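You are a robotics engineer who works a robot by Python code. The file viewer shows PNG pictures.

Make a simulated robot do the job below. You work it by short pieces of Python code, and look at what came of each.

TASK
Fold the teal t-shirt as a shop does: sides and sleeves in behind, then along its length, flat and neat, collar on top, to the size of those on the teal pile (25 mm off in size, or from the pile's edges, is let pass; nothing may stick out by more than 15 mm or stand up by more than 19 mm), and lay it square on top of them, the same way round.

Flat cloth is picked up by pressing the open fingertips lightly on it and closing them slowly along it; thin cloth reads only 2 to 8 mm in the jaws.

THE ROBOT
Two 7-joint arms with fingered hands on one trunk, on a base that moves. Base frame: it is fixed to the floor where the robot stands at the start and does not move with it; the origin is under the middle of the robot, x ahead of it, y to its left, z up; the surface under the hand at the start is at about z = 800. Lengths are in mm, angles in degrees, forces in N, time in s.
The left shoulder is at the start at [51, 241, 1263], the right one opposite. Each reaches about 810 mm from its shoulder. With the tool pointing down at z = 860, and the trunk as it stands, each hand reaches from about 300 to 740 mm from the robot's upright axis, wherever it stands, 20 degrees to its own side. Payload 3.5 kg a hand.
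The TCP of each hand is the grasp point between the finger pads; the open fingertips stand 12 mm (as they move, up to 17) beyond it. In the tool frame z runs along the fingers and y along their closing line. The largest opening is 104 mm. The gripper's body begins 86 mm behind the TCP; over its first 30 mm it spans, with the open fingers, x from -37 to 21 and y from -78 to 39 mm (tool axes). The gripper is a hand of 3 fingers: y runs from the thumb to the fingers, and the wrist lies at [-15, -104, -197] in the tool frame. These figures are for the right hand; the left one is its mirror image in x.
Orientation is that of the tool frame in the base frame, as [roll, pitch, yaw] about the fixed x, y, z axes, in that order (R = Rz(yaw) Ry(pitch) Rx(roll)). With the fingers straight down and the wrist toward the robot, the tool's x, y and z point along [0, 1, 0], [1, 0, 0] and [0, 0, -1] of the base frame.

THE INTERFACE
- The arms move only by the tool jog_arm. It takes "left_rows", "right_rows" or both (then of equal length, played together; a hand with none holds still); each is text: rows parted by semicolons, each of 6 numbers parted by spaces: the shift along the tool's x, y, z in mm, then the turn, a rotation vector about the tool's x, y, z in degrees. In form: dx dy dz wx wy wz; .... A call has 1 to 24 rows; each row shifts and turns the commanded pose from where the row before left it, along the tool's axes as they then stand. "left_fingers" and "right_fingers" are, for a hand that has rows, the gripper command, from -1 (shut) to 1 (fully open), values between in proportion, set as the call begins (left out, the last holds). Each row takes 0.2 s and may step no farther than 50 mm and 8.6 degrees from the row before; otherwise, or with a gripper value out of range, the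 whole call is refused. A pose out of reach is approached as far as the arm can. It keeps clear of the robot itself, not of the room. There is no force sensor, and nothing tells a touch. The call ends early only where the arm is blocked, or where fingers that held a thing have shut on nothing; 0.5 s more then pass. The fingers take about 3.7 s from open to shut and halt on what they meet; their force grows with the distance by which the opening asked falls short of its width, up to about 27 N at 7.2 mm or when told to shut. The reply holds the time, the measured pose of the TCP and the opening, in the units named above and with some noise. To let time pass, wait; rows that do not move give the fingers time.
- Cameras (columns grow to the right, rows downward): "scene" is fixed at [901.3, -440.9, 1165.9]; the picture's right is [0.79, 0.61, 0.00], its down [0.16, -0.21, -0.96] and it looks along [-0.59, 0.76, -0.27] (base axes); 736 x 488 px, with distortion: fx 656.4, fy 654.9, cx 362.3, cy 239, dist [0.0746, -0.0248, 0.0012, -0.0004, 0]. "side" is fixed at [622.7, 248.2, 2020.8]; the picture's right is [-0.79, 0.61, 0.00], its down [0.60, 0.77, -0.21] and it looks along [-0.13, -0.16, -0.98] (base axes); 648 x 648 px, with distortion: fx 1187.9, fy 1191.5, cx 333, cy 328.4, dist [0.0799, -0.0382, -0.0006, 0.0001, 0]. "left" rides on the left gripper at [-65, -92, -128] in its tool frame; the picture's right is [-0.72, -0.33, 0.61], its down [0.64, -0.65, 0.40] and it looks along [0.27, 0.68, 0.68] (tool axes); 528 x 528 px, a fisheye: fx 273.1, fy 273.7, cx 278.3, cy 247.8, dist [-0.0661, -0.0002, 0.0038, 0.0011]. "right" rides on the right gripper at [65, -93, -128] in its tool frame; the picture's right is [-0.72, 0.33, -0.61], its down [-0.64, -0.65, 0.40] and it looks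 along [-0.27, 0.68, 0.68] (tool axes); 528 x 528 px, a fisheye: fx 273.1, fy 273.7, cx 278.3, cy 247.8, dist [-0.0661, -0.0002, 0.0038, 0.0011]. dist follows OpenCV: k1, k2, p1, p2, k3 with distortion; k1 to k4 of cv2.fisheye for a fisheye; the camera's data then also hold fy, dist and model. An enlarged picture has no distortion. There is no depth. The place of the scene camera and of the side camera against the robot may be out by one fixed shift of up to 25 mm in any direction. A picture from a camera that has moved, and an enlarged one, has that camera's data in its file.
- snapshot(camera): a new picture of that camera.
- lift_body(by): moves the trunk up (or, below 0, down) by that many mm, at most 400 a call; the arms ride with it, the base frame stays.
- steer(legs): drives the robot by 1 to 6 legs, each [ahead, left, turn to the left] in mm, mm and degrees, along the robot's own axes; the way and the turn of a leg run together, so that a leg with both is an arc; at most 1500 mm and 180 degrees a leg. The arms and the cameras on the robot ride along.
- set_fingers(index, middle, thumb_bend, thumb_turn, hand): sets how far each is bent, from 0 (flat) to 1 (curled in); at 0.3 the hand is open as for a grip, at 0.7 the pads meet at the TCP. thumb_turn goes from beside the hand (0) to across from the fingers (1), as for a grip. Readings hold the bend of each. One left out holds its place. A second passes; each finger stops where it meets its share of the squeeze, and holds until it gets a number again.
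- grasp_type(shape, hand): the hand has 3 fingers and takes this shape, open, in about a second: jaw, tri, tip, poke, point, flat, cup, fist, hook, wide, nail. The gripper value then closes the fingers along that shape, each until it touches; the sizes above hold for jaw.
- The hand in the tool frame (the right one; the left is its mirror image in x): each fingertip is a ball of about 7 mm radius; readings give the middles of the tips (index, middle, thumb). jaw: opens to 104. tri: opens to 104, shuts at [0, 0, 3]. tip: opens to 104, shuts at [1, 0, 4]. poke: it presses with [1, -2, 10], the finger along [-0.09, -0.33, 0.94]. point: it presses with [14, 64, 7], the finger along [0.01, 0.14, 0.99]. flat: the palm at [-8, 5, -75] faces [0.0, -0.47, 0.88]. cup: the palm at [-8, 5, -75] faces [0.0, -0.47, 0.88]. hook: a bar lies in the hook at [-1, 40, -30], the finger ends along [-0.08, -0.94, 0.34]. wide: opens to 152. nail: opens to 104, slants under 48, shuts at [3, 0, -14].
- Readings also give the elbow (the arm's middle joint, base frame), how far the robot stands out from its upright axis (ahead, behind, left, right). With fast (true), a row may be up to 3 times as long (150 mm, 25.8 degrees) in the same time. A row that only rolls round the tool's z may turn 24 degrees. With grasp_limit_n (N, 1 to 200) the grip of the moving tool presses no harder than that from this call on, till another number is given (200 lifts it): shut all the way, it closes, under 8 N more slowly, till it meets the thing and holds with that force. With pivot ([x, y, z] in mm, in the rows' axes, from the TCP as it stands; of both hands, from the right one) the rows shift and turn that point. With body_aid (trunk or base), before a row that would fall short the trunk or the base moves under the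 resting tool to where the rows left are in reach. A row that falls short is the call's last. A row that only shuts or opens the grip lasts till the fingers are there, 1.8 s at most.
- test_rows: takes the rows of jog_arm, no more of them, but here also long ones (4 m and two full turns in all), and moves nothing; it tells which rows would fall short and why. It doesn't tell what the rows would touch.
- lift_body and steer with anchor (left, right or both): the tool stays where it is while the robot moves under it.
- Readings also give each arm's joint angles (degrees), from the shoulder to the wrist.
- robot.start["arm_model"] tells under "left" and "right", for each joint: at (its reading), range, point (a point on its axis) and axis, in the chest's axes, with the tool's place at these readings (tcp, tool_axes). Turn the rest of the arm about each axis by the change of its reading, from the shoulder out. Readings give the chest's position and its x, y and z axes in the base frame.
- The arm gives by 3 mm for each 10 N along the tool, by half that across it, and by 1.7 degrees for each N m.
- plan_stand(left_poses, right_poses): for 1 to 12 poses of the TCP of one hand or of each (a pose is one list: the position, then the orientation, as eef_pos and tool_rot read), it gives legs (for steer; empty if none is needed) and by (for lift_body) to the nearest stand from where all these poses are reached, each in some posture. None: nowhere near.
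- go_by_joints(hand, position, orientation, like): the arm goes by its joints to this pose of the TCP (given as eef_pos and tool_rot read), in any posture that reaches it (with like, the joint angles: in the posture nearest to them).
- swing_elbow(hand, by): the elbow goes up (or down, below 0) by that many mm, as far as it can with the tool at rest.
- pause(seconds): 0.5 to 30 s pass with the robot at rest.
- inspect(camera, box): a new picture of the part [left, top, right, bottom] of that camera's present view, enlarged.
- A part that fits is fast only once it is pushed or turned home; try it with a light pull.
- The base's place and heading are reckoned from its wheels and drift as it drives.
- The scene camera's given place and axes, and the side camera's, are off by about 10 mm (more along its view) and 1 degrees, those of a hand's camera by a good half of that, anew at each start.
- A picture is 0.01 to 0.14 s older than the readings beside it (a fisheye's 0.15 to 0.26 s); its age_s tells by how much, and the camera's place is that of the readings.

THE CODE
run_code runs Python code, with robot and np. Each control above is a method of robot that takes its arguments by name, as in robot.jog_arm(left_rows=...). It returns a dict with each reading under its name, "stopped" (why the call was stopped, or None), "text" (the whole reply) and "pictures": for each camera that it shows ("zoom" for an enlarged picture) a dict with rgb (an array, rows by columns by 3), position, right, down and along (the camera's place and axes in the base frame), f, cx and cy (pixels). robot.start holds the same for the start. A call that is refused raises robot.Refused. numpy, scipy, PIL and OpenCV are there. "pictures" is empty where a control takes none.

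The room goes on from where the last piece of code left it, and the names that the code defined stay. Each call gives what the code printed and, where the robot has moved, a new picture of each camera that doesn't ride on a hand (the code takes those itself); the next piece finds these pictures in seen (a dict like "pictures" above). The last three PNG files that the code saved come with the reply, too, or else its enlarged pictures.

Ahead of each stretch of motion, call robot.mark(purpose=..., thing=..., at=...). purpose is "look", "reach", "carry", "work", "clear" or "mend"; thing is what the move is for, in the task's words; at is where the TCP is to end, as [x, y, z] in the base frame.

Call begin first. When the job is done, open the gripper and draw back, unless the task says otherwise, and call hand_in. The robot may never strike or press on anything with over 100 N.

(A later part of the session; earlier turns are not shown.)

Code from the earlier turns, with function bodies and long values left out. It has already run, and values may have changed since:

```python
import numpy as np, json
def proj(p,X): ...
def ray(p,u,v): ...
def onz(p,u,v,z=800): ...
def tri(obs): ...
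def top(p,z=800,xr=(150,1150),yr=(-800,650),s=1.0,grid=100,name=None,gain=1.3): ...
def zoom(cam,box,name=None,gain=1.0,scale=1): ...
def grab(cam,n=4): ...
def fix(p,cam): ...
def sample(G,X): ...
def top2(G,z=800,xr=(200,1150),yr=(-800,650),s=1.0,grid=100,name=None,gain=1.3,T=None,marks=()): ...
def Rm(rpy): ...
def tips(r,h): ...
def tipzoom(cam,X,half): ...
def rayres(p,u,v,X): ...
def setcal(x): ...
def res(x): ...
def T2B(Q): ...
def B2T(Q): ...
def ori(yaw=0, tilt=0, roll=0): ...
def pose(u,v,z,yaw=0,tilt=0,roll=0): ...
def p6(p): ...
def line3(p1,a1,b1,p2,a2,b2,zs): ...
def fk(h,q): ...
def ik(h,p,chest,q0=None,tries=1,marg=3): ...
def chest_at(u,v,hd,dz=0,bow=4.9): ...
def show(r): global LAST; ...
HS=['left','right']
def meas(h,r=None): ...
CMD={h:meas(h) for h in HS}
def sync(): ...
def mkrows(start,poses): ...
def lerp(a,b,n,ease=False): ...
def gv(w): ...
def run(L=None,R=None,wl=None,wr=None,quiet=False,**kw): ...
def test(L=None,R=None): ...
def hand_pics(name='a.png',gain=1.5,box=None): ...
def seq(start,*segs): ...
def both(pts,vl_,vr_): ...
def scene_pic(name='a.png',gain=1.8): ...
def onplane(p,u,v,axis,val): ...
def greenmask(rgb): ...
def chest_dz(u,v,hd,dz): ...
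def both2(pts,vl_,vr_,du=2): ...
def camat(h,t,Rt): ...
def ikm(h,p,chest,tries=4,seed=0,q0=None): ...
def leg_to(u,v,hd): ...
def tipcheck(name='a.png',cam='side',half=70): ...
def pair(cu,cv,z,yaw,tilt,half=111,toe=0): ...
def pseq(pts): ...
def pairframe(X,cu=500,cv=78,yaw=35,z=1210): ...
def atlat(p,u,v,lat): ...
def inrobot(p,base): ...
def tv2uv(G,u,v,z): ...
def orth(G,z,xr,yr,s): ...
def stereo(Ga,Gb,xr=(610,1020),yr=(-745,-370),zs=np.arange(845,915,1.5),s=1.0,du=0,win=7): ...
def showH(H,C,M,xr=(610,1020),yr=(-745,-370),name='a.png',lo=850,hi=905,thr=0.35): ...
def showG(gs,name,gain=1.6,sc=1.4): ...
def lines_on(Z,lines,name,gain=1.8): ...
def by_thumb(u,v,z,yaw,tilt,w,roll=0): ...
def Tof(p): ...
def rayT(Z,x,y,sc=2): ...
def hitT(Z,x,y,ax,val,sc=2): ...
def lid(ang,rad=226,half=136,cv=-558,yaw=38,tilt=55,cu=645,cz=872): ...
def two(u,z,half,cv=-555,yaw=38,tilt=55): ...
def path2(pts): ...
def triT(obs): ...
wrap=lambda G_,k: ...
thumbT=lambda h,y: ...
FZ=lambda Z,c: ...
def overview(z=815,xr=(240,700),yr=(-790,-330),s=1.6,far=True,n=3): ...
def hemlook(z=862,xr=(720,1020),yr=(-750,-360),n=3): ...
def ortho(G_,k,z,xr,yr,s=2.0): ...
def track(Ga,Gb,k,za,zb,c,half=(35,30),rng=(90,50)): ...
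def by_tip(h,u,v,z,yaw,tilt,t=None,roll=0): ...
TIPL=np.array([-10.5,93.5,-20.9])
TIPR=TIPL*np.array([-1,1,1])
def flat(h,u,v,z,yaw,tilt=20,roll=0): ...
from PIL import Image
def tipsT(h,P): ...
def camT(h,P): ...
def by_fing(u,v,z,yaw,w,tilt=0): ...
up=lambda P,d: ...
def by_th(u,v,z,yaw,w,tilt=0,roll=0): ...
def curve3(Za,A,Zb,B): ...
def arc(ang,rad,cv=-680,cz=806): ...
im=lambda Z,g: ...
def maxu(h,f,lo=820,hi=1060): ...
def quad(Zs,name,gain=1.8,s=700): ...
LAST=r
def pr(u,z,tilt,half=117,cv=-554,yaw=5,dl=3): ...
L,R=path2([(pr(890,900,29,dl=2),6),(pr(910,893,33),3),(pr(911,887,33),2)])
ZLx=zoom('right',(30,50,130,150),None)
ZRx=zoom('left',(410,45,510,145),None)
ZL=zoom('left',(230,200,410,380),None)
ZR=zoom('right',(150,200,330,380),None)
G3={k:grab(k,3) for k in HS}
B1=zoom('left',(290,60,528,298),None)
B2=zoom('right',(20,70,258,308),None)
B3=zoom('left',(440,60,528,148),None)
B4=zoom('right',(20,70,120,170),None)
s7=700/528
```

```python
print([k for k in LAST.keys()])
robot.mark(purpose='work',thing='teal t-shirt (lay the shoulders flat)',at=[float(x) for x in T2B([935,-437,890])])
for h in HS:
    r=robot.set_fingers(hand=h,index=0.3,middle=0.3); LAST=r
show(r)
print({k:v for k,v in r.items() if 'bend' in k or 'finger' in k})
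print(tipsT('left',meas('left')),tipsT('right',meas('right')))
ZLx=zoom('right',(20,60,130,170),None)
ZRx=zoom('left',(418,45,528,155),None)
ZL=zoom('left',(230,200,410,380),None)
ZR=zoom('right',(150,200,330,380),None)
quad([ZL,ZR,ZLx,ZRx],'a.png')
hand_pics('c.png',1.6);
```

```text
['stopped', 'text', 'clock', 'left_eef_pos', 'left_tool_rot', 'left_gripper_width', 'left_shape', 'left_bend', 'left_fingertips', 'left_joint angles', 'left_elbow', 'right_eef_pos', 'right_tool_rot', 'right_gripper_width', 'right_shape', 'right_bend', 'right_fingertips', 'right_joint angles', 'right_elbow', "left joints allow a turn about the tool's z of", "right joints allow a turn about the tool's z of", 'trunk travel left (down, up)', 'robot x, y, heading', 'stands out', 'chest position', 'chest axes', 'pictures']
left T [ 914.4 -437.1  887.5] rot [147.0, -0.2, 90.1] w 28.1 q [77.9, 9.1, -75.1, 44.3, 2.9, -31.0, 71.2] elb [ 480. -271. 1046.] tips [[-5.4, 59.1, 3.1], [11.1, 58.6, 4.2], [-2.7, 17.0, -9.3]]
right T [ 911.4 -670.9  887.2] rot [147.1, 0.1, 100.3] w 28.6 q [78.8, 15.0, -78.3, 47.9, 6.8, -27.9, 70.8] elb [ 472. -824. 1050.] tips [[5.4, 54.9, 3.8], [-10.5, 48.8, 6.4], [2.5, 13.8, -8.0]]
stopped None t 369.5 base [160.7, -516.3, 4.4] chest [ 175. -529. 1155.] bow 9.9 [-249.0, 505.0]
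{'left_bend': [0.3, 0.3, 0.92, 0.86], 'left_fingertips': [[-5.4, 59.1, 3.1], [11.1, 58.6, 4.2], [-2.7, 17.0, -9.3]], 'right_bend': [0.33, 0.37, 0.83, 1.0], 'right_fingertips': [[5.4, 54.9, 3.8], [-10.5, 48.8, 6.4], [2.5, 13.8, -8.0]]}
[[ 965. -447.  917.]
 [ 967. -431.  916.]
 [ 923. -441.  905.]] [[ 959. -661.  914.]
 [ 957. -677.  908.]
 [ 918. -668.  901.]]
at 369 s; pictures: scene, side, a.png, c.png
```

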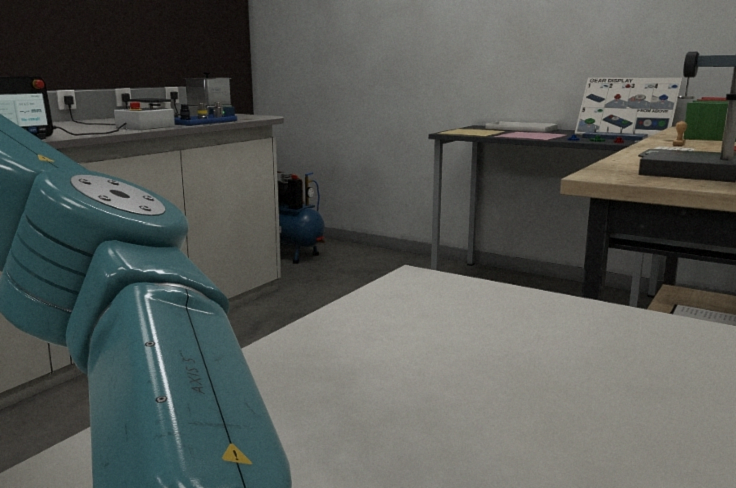

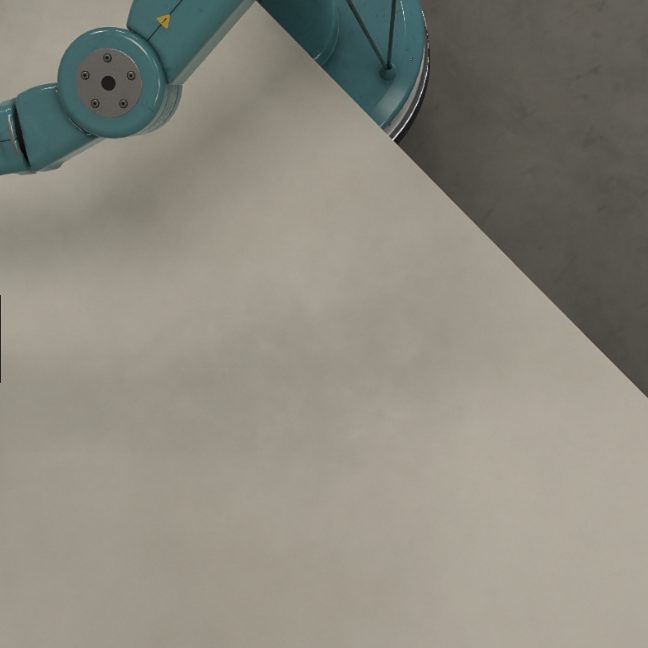

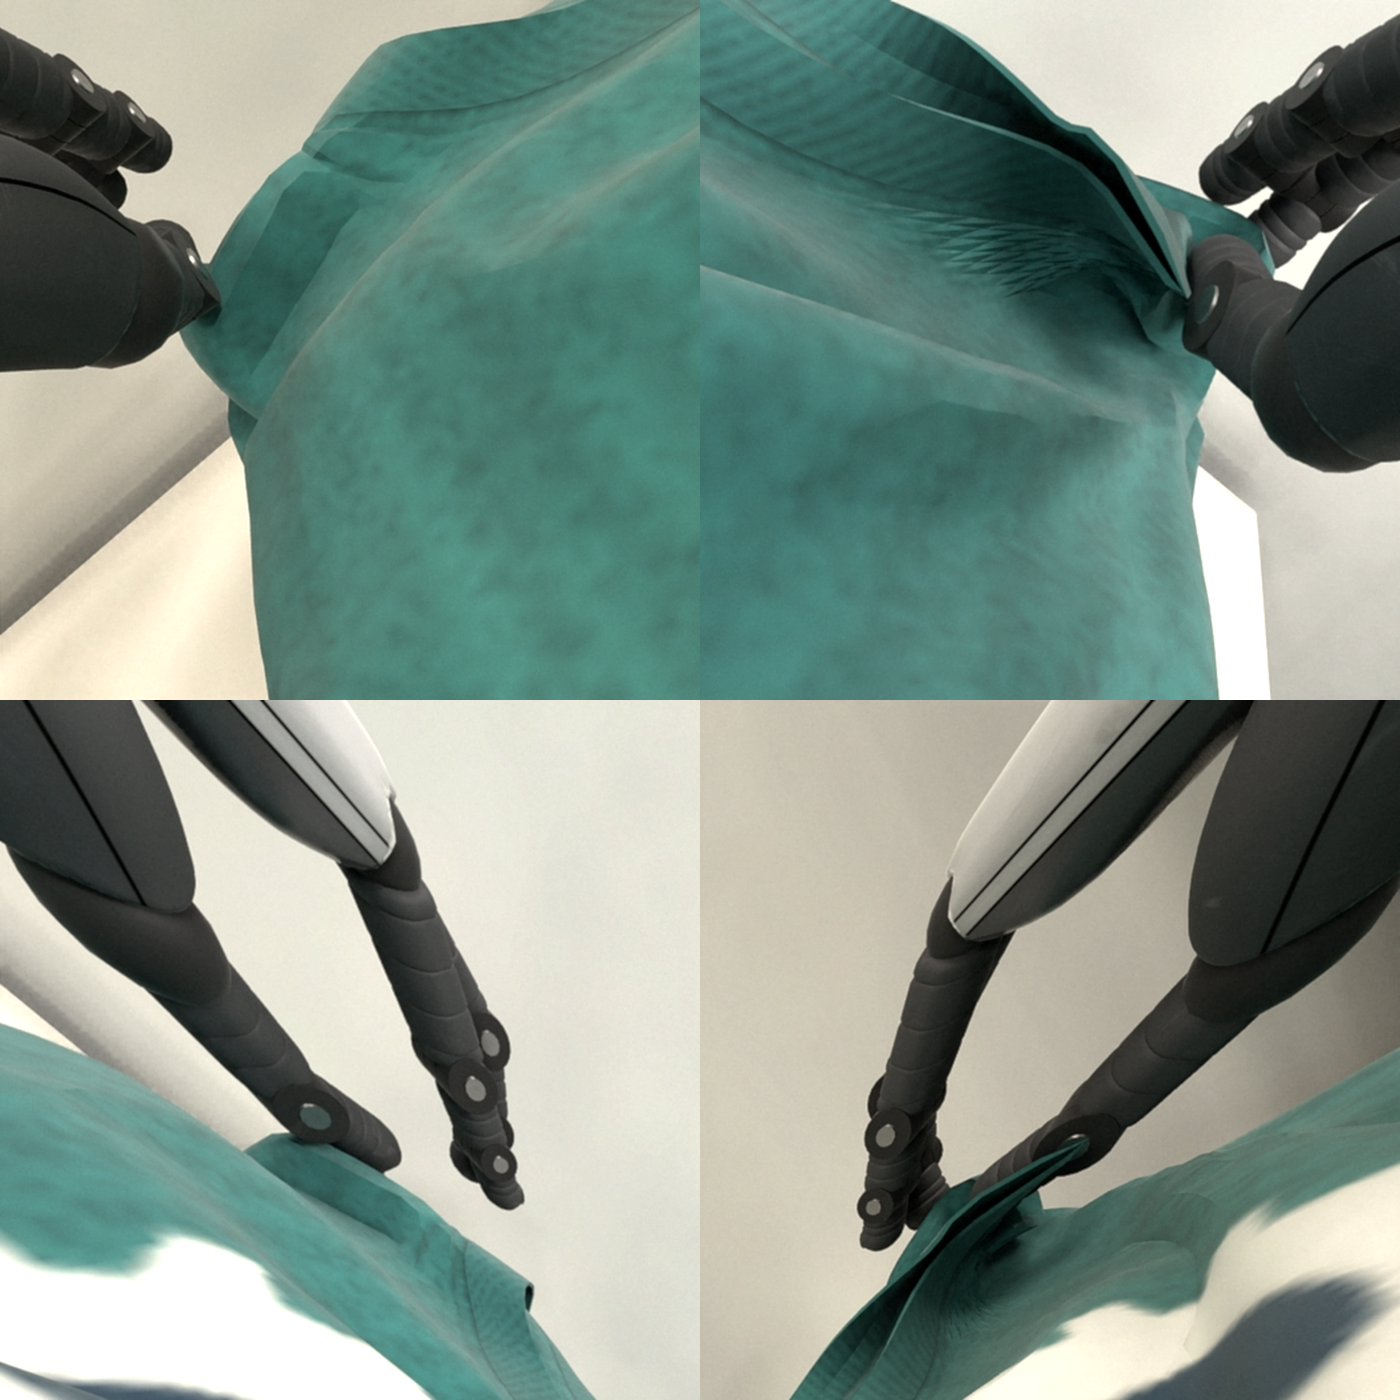

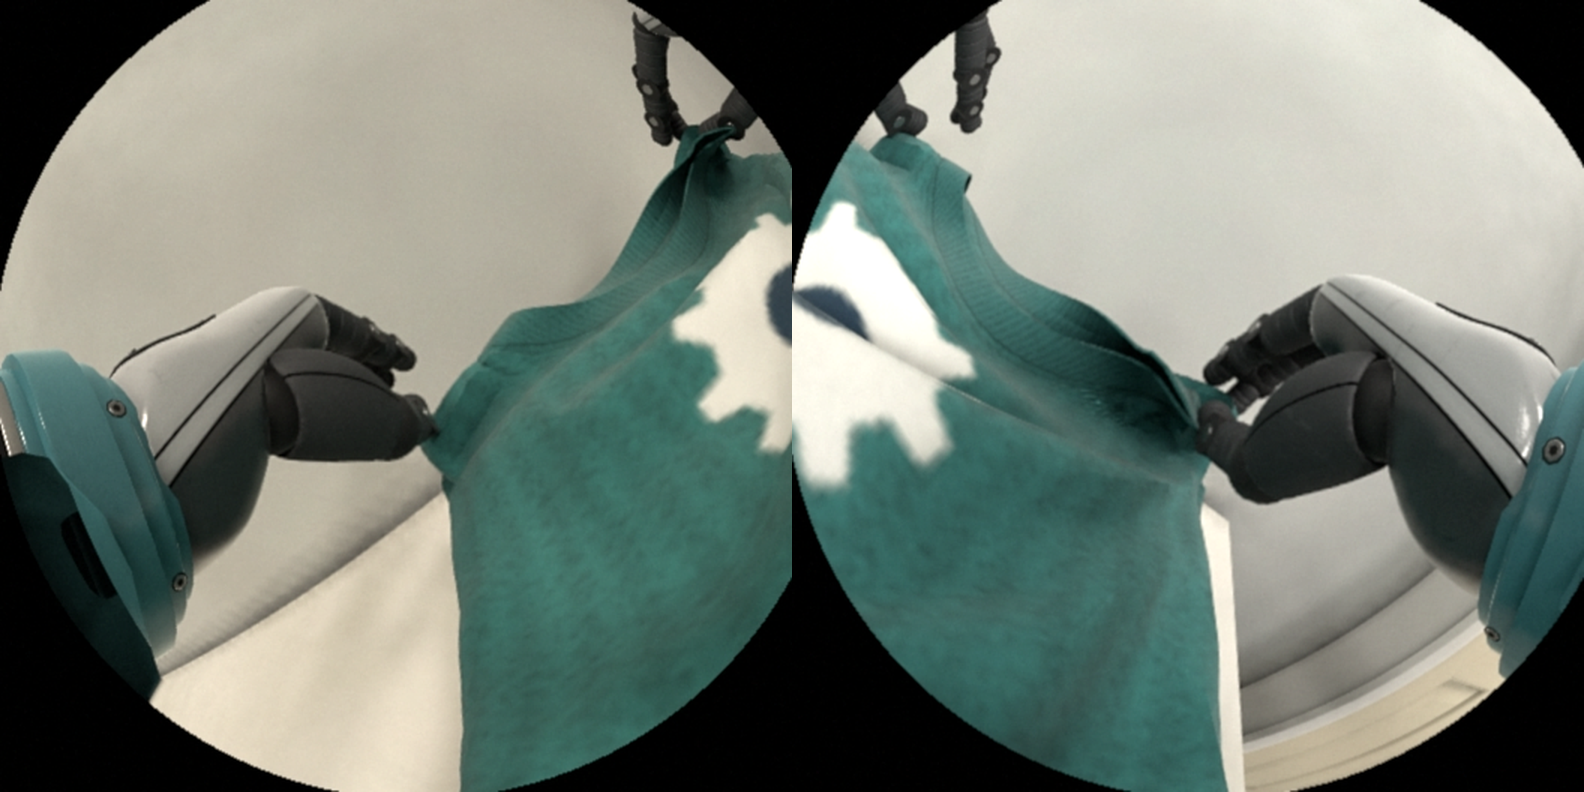

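```python
L=seq(CMD['left'],(pose(924,-437,880,-5,35),2),(pose(933,-437,875,-5,36),2))
R=seq(CMD['right'],(pose(922,-671,881,5,35),2),(pose(933,-671,875,5,36),2))
test(L,R)
r=run(L,R)
print({k:v for k,v in r.items() if 'bend' in k})
print(tipsT('left',meas('left')),tipsT('right',meas('right')))
ZLx=zoom('right',(20,60,130,170),None)
ZRx=zoom('left',(418,45,528,155),None)
ZL=zoom('left',(230,170,410,350),None)
ZR=zoom('right',(150,170,330,350),None)
quad([ZL,ZR,ZLx,ZRx],'a.png')
hand_pics('c.png',1.6);
```

```text
every row is in reach
left fingertips at the last pose, as now bent (base frame): [[1017.0, -357.0, 907.0], [1018.0, -340.0, 907.0], [977.0, -354.0, 893.0]]
right fingertips at the last pose, as now bent (base frame): [[1035.0, -570.0, 904.0], [1035.0, -587.0, 900.0], [995.0, -580.0, 890.0]]
left T [ 933.4 -437.2  875.5] rot [144.1, 0.0, 90.0] w 28.1 q [77.9, 0.9, -72.5, 25.7, -9.2, -19.5, 79.5] elb [ 481. -315. 1047.] tips [[-5.4, 59.1, 3.1], [11.1, 58.6, 4.2], [-2.7, 17.0, -9.3]]
right T [ 933.4 -670.2  874.9] rot [144.3, 0.1, 100.4] w 31.4 q [78.0, 6.1, -74.2, 28.8, -4.2, -16.4, 76.2] elb [ 476. -777. 1046.] tips [[6.2, 58.5, 2.9], [-10.6, 58.4, 3.4], [2.5, 13.8, -8.0]]
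stopped None t 370.8 base [160.7, -516.3, 4.4] chest [ 175. -529. 1155.] bow 9.9 [-249.0, 505.0]
{'left_bend': [0.3, 0.3, 1.0, 0.86], 'right_bend': [0.3, 0.3, 0.81, 1.0]}
[[ 982. -447.  908.]
 [ 984. -431.  906.]
 [ 941. -441.  893.]] [[ 982. -660.  907.]
 [ 984. -676.  906.]
 [ 940. -667.  889.]]
at 371 s; pictures: scene, side, a.png, c.png
```

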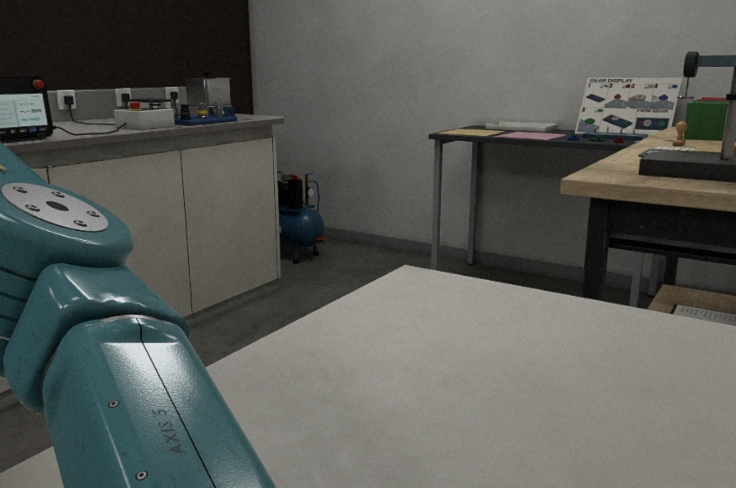

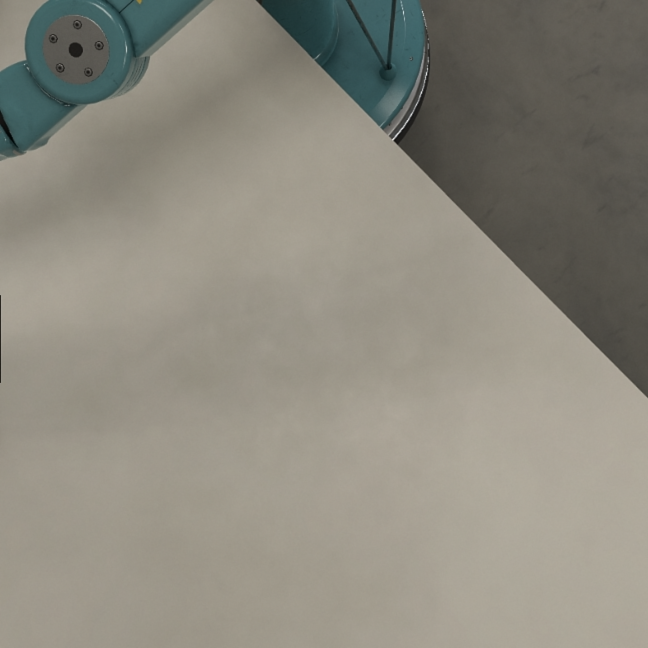

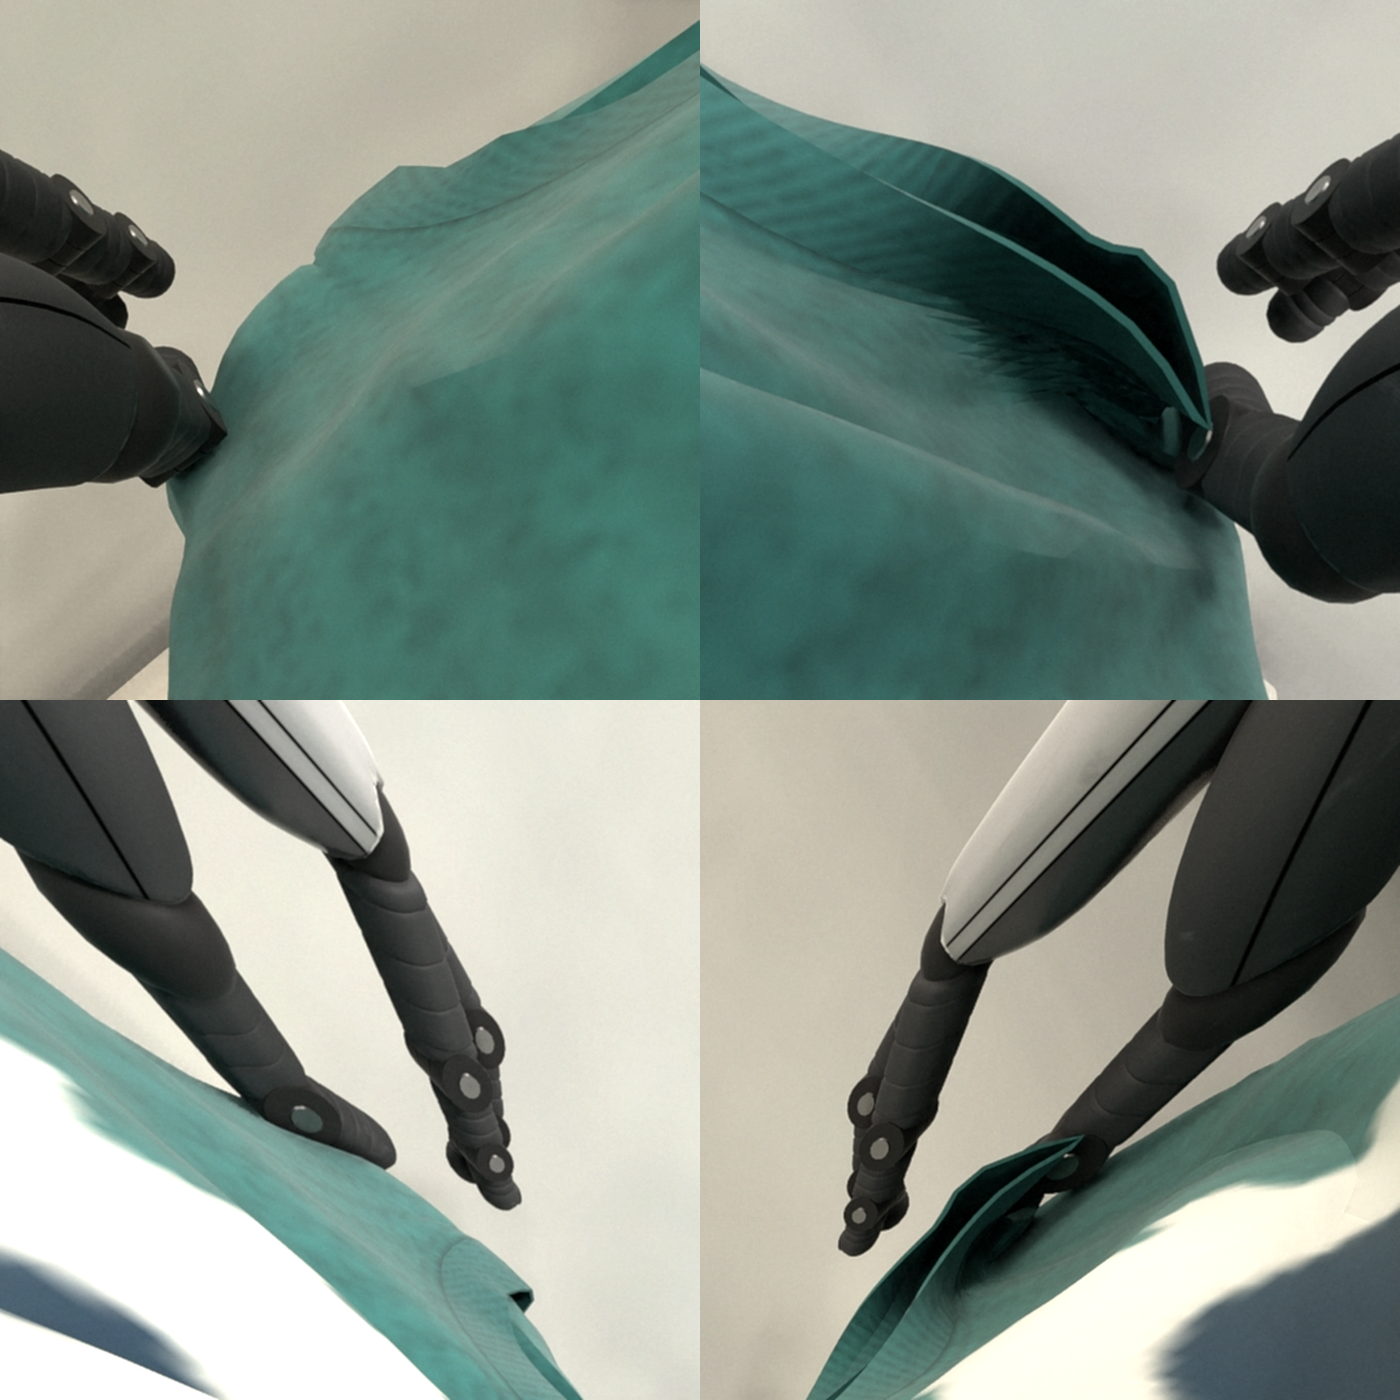

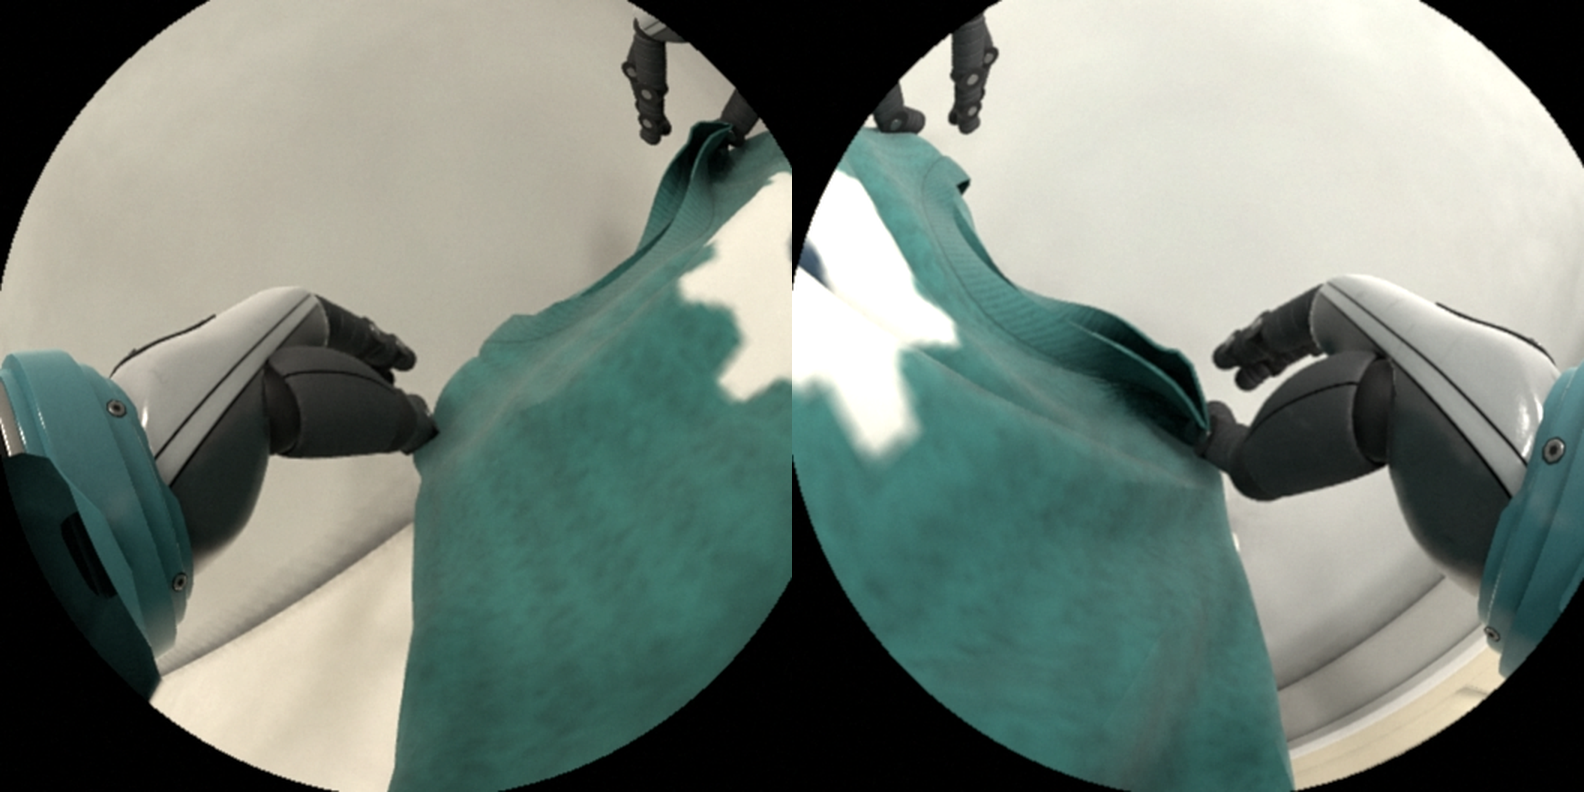

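```python
robot.mark(purpose='clear',thing='teal t-shirt',at=[float(x) for x in T2B([690,-425,965])])
L=seq(CMD['left'],(pose(925,-434,910,-5,35),2),(pose(690,-425,965,-5,5),7))
R=seq(CMD['right'],(pose(925,-678,910,5,35),2),(pose(690,-689,965,5,5),7))
test(L,R)
r=run(L,R,quiet=True)
for h in HS:
    r=robot.grasp_type(shape='flat',hand=h); LAST=r
show(r)
G4={k:grab(k,4) for k in HS}
showG([G4],'b.png',gain=1.6,sc=1.5)
Image.fromarray(np.hstack([np.array(top2(G4[k],z=878,xr=(570,1040),yr=(-790,-330),s=1.7,grid=50,T=T2B,name=None,gain=1.8)) for k in HS])).save('a.png')
```

```text
every row is in reach
left fingertips at the last pose, as now bent (base frame): [[783.0, -367.0, 968.0], [784.0, -350.0, 967.0], [741.0, -364.0, 976.0]]
right fingertips at the last pose, as now bent (base frame): [[806.0, -608.0, 968.0], [810.0, -624.0, 967.0], [761.0, -619.0, 975.0]]
left T [ 690.4 -424.9  965.3] rot [175.3, -0.1, 90.0] w 0.0 q [87.0, 33.5, -73.6, 107.3, 44.2, -84.2, 64.8] elb [ 461. -148. 1100.] tips [[-10.8, 93.2, -20.8], [11.1, 106.1, -20.0], [-40.9, 56.6, -47.0]]
right T [ 690.5 -689.1  965.4] rot [175.1, 0.0, 100.4] w 0.0 q [93.9, 42.6, -82.2, 109.1, 50.1, -74.5, 63.8] elb [ 430. -956. 1130.] tips [[11.2, 93.3, -20.0], [-11.0, 101.5, -14.6], [43.1, 54.8, -46.5]]
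stopped None t 375.1 base [160.7, -516.3, 4.4] chest [ 175. -529. 1155.] bow 9.9 [-249.0, 505.0]
at 375 s; pictures: scene, side, b.png, a.png
```

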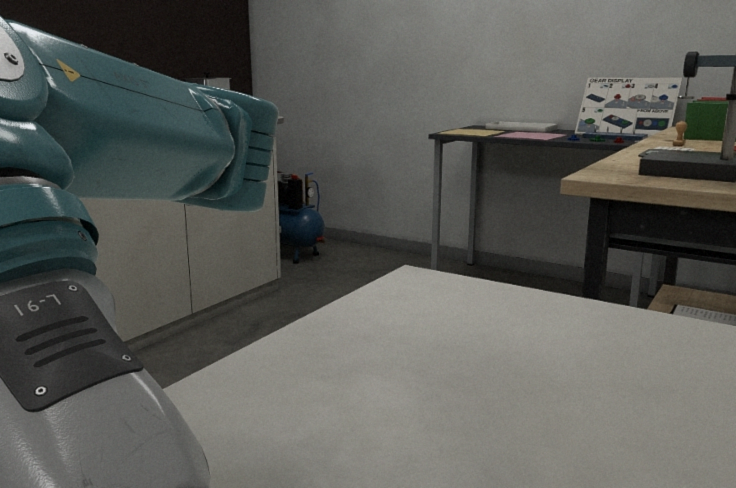

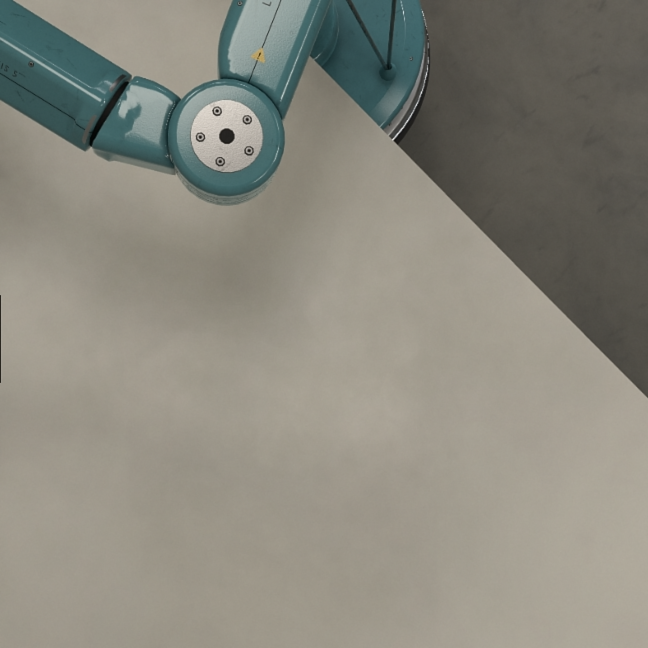

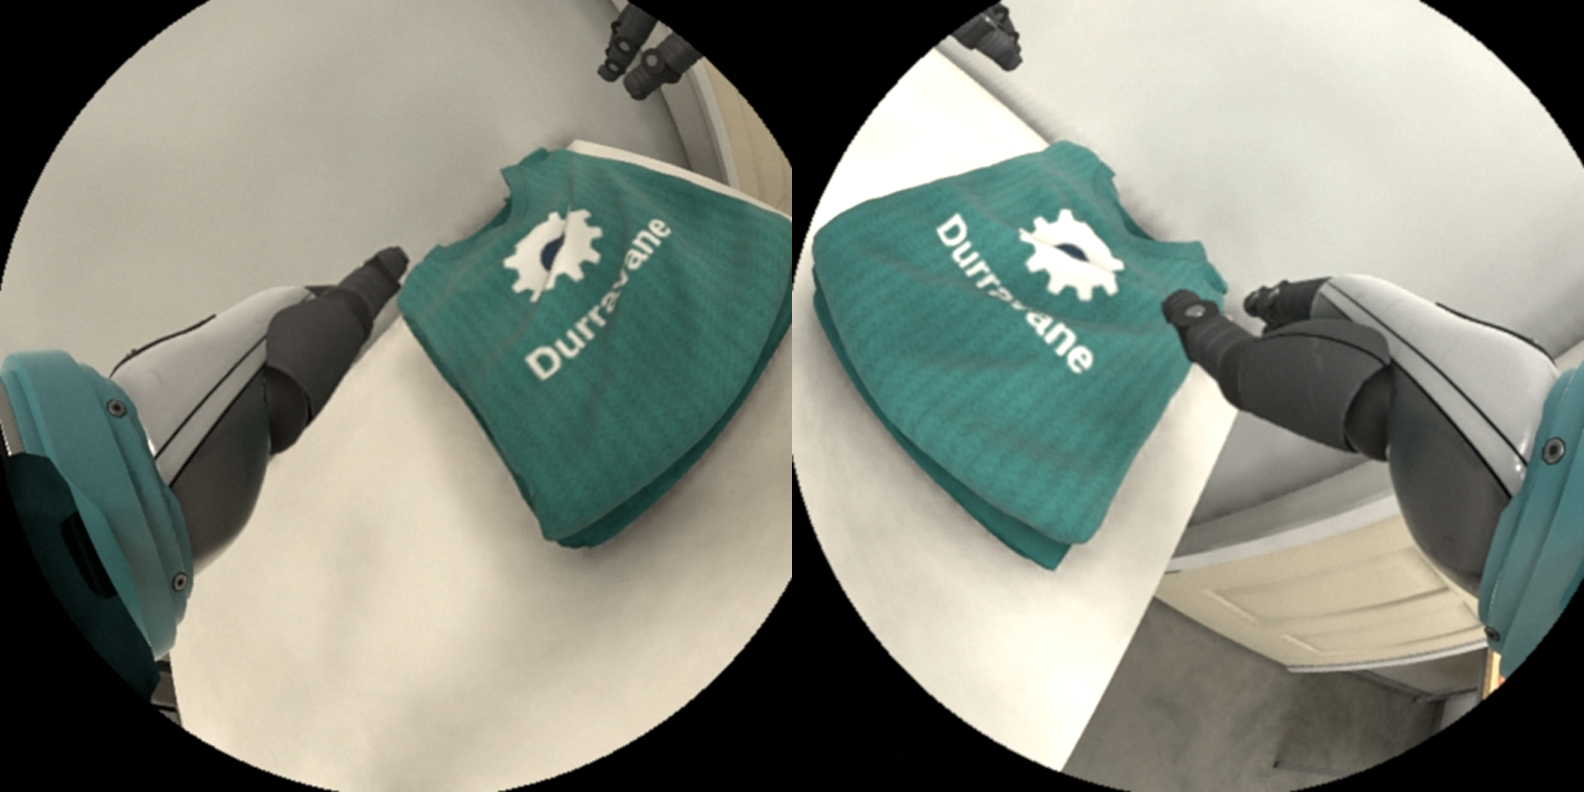

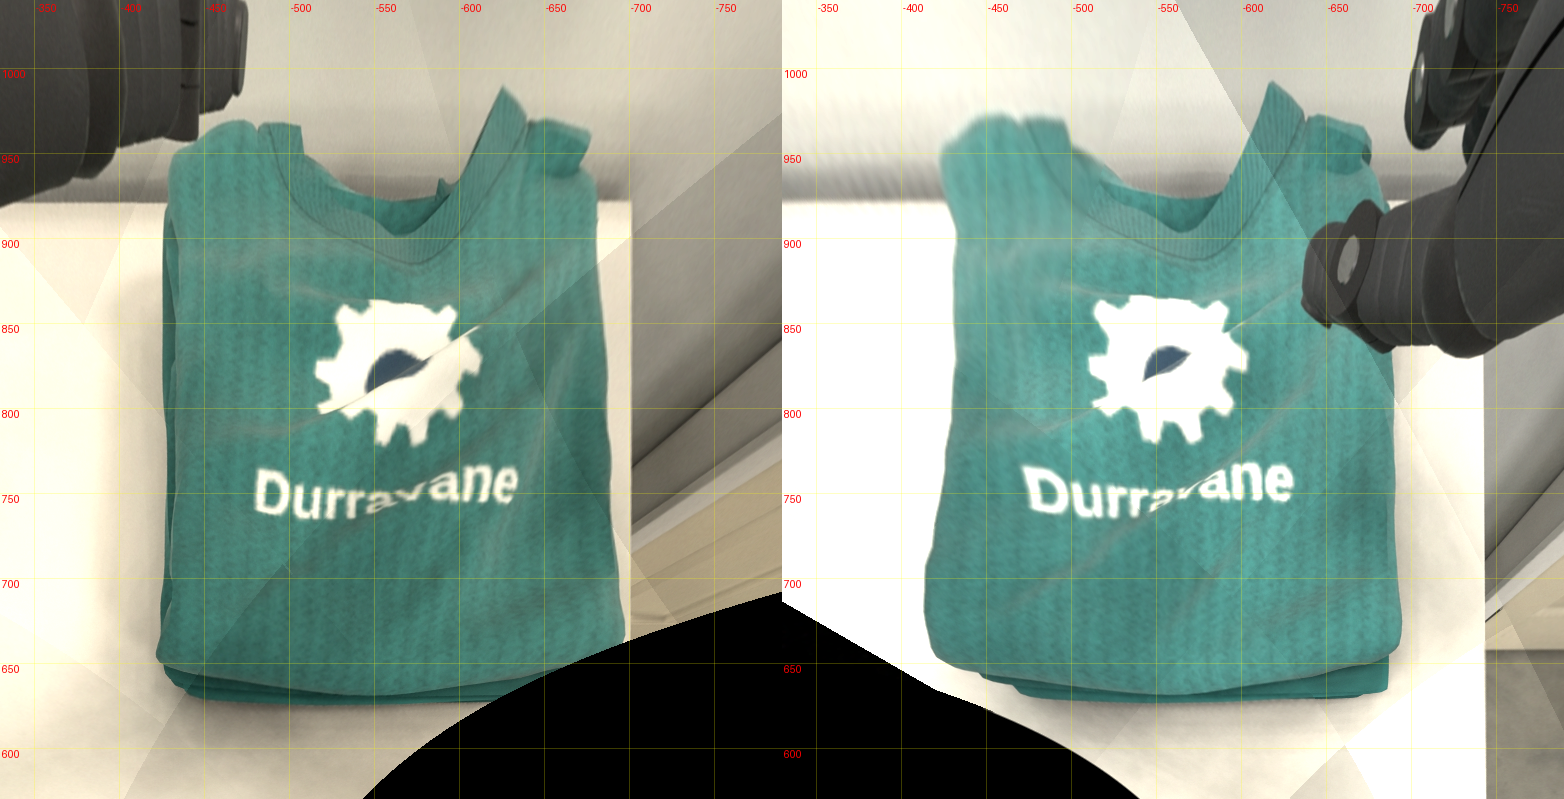

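```python
xr=(610,1010); yr=(-710,-405)
H,C,M=stereo(G4['left'],G4['right'],xr,yr,np.arange(850,921,1.0),11)
showH(H,C,M,xr,yr,'a.png',860,905)
C1=zoom('left',(260,80,440,260),None); C2=zoom('right',(130,70,310,250),None)
C3=zoom('left',(300,230,480,410),None); C4=zoom('right',(60,230,240,410),None)
quad([C1,C2,C3,C4],'b.png',gain=1.9,s=792)
```

```text
Python died in this piece (out of memory, or a crash in a library). The names are as they were before it; the robot is as its last call left it.
at 375 s; pictures: none, as the robot has not moved
```

```python
xr=(610,1010); yr=(-710,-405)
H,C,M=stereo(G4['left'],G4['right'],xr,yr,np.arange(850,921,1.0),win=7)
showH(H,C,M,xr,yr,'a.png',860,905)
C1=zoom('left',(260,80,440,260),None); C2=zoom('right',(130,70,310,250),None)
C3=zoom('left',(300,230,480,410),None); C4=zoom('right',(60,230,240,410),None)
quad([C1,C2,C3,C4],'b.png',gain=1.9,s=792)
```

```text
at 375 s; pictures: a.png, b.png
```

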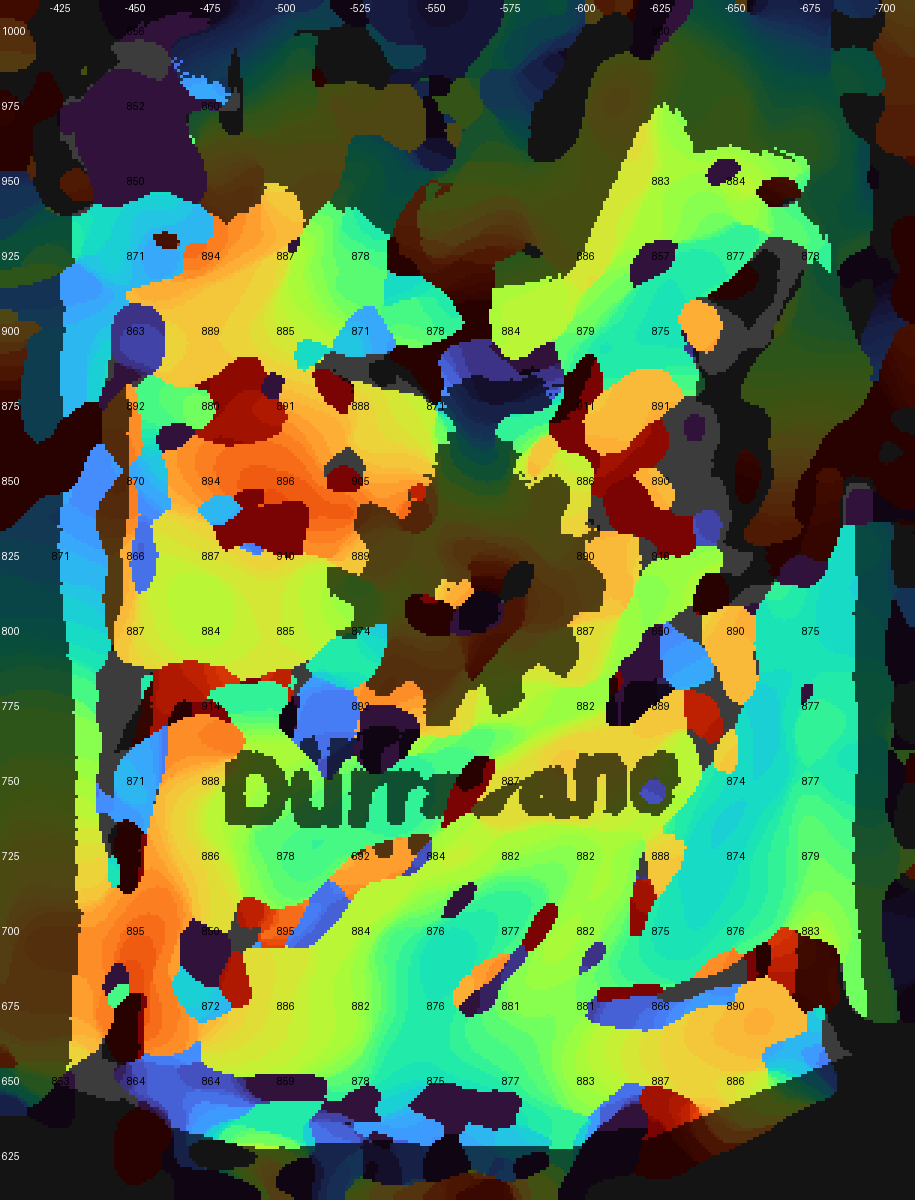

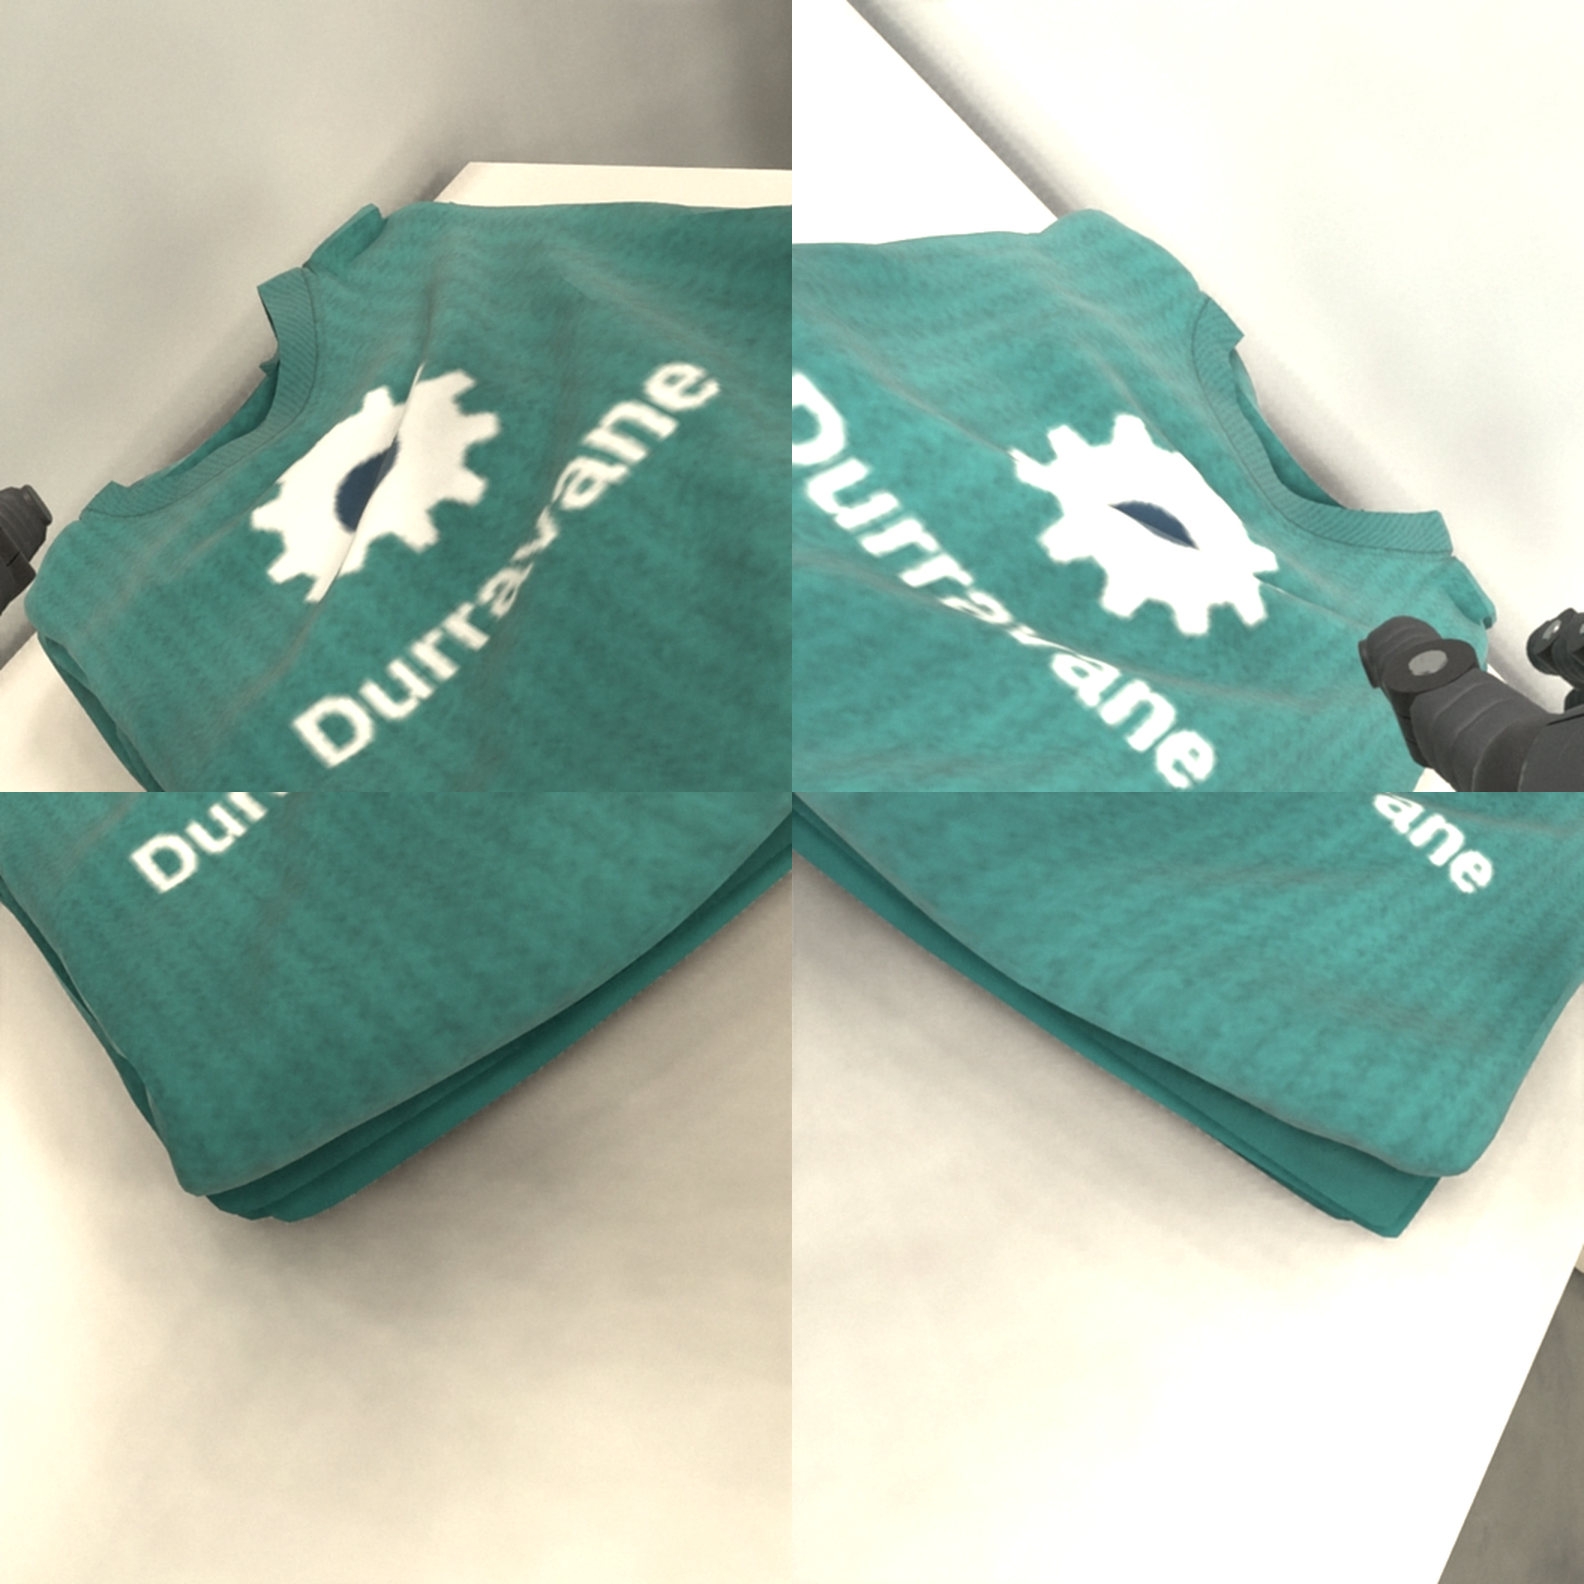

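```python
s=1.5
P={'left tip':[(C1,108,483),(C2,1244-792,335)],
'left seam':[(C1,78,517),(C2,1200-792,291)],
'right tip':[(C1,258,287),(C2,1438-792,511)],
'right seam':[(C1,303,268),(C2,1452-792,556)],
'right sh corner':[(C1,374,204),(C2,1494-792,612)],
'D bottom':[(C1,333,766),(C3,160,893-792)],
'tooth L':[(C1,251,517),(C2,1049-792,431)],
'tooth top':[(C1,384,388),(C2,1240-792,522)],
'tooth bot1':[(C1,428,546),(C2,1115-792,621)],
'disc L':[(C1,352,531),(C2,1111-792,505)],
'disc R':[(C1,398,437),(C2,1199-792,548)],
'e':[(C1,715,385),(C2,1205-792,780)]}
for k,o in P.items(): print(k,triT([(Z,x,y,s) for Z,x,y in o]))
for z in (858,868,878):
    print(z,'nearL',hitT(C3,195,1195-792,2,z,s),'nearR',hitT(C4,1455-792,1177-792,2,z,s),'mid',hitT(C3,650,950-792,2,z,s),hitT(C4,1000-792,980-792,2,z,s))
for z in (850,856): print('pile corner R',hitT(C4,1395-792,1237-792,2,z,s),'L',hitT(C3,255,1219-792,2,z,s))
```

```text
left tip (array([ 942., -502.,  888.]), [0.8, 0.8])
left seam (array([ 932., -481.,  893.]), [0.5, 0.5])
right tip (array([ 970., -615.,  885.]), [1.2, 1.2])
right seam (array([ 967., -636.,  876.]), [0.8, 0.8])
right sh corner (array([ 954., -670.,  879.]), [0.9, 0.9])
D bottom (array([ 583., -481., 1085.]), [0.0, 0.0])
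tooth L (array([ 799., -521.,  908.]), [10.8, 10.8])
tooth top (array([ 815., -578.,  908.]), [1.1, 1.1])
tooth bot1 (array([ 811., -564.,  840.]), [2.3, 2.3])
disc L (array([ 807., -543.,  881.]), [0.8, 0.8])
disc R (array([ 812., -573.,  891.]), [0.3, 0.3])
e (array([ 755., -630.,  872.]), [1.0, 1.0])
858 nearL [ 662. -423.  858.] nearR [ 662. -695.  858.] mid [ 642. -556.  858.] [ 631. -558.  858.]
868 nearL [ 659. -426.  868.] nearR [ 658. -692.  868.] mid [ 640. -553.  868.] [ 629. -561.  868.]
878 nearL [ 655. -428.  878.] nearR [ 655. -690.  878.] mid [ 637. -549.  878.] [ 627. -564.  878.]
pile corner R [ 639. -691.  850.] L [ 650. -433.  850.]
pile corner R [ 638. -690.  856.] L [ 648. -434.  856.]
at 375 s; pictures: none, as the robot has not moved
```

```python
print(TIPL,TIPR)
robot.mark(purpose='work',thing='teal t-shirt (draw the shoulders square and smooth)',at=[float(x) for x in flat('left',935,-461,879,-8,8)[0]])
aL=flat('left',898,-478,879.5,-8,8); aR=flat('right',915,-648,878.5,8,8)
print(camT('left',aL),camT('right',aR),tipsT('left',aL),tipsT('right',aR))
L=seq(CMD['left'],(up(aL,28),5),(aL,3)); R=seq(CMD['right'],(up(aR,28),5),(aR,3))
test(L,R)
r=run(L,R)
print(tipsT('left',meas('left')),tipsT('right',meas('right')))
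def look2(z=882,xr=(700,1020),yr=(-760,-350),s=1.9,n=3):
    G_={k:grab(k,n) for k in HS}
    showG([G_],'b.png',gain=1.6,sc=1.5)
    Image.fromarray(np.hstack([np.array(top2(G_[k],z=z,xr=xr,yr=yr,s=s,grid=50,T=T2B,name=None,gain=1.8)) for k in HS])).save('a.png')
    return G_
G5=look2()
```

```text
[-10.5  93.5 -20.9] [ 10.5  93.5 -20.9]
[ 694. -504.  960.] [ 711. -622.  959.] [[ 898. -478.  879.]
 [ 913. -458.  880.]
 [ 854. -503.  900.]] [[ 915. -647.  878.]
 [ 927. -668.  873.]
 [ 869. -622.  898.]]
every row is in reach
left fingertips at the last pose, as now bent (base frame): [[936.0, -396.0, 880.0], [950.0, -374.0, 881.0], [895.0, -423.0, 901.0]]
right fingertips at the last pose, as now bent (base frame): [[969.0, -562.0, 878.0], [983.0, -582.0, 874.0], [922.0, -541.0, 898.0]]
left T [ 811.1 -454.7  846.6] rot [172.0, -0.1, 87.3] w 0.0 q [79.6, 16.5, -78.6, 65.4, 35.9, -54.7, 52.4] elb [ 479. -233. 1053.] tips [[-11.0, 93.7, -21.4], [11.1, 106.1, -20.0], [-40.9, 56.5, -47.3]]
right T [ 828.4 -671.   845.3] rot [172.1, 0.1, 103.3] w 0.0 q [84.0, 21.4, -85.7, 61.1, 46.8, -45.5, 46.0] elb [ 472. -856. 1074.] tips [[11.2, 93.3, -20.0], [-10.6, 106.6, -18.7], [40.1, 57.5, -47.1]]
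stopped None t 377.2 base [160.7, -516.3, 4.4] chest [ 175. -529. 1155.] bow 9.9 [-249.0, 505.0]
[[ 899. -478.  881.]
 [ 914. -458.  881.]
 [ 854. -502.  901.]] [[ 916. -647.  878.]
 [ 932. -667.  878.]
 [ 873. -624.  900.]]
at 377 s; pictures: scene, side, b.png, a.png
```

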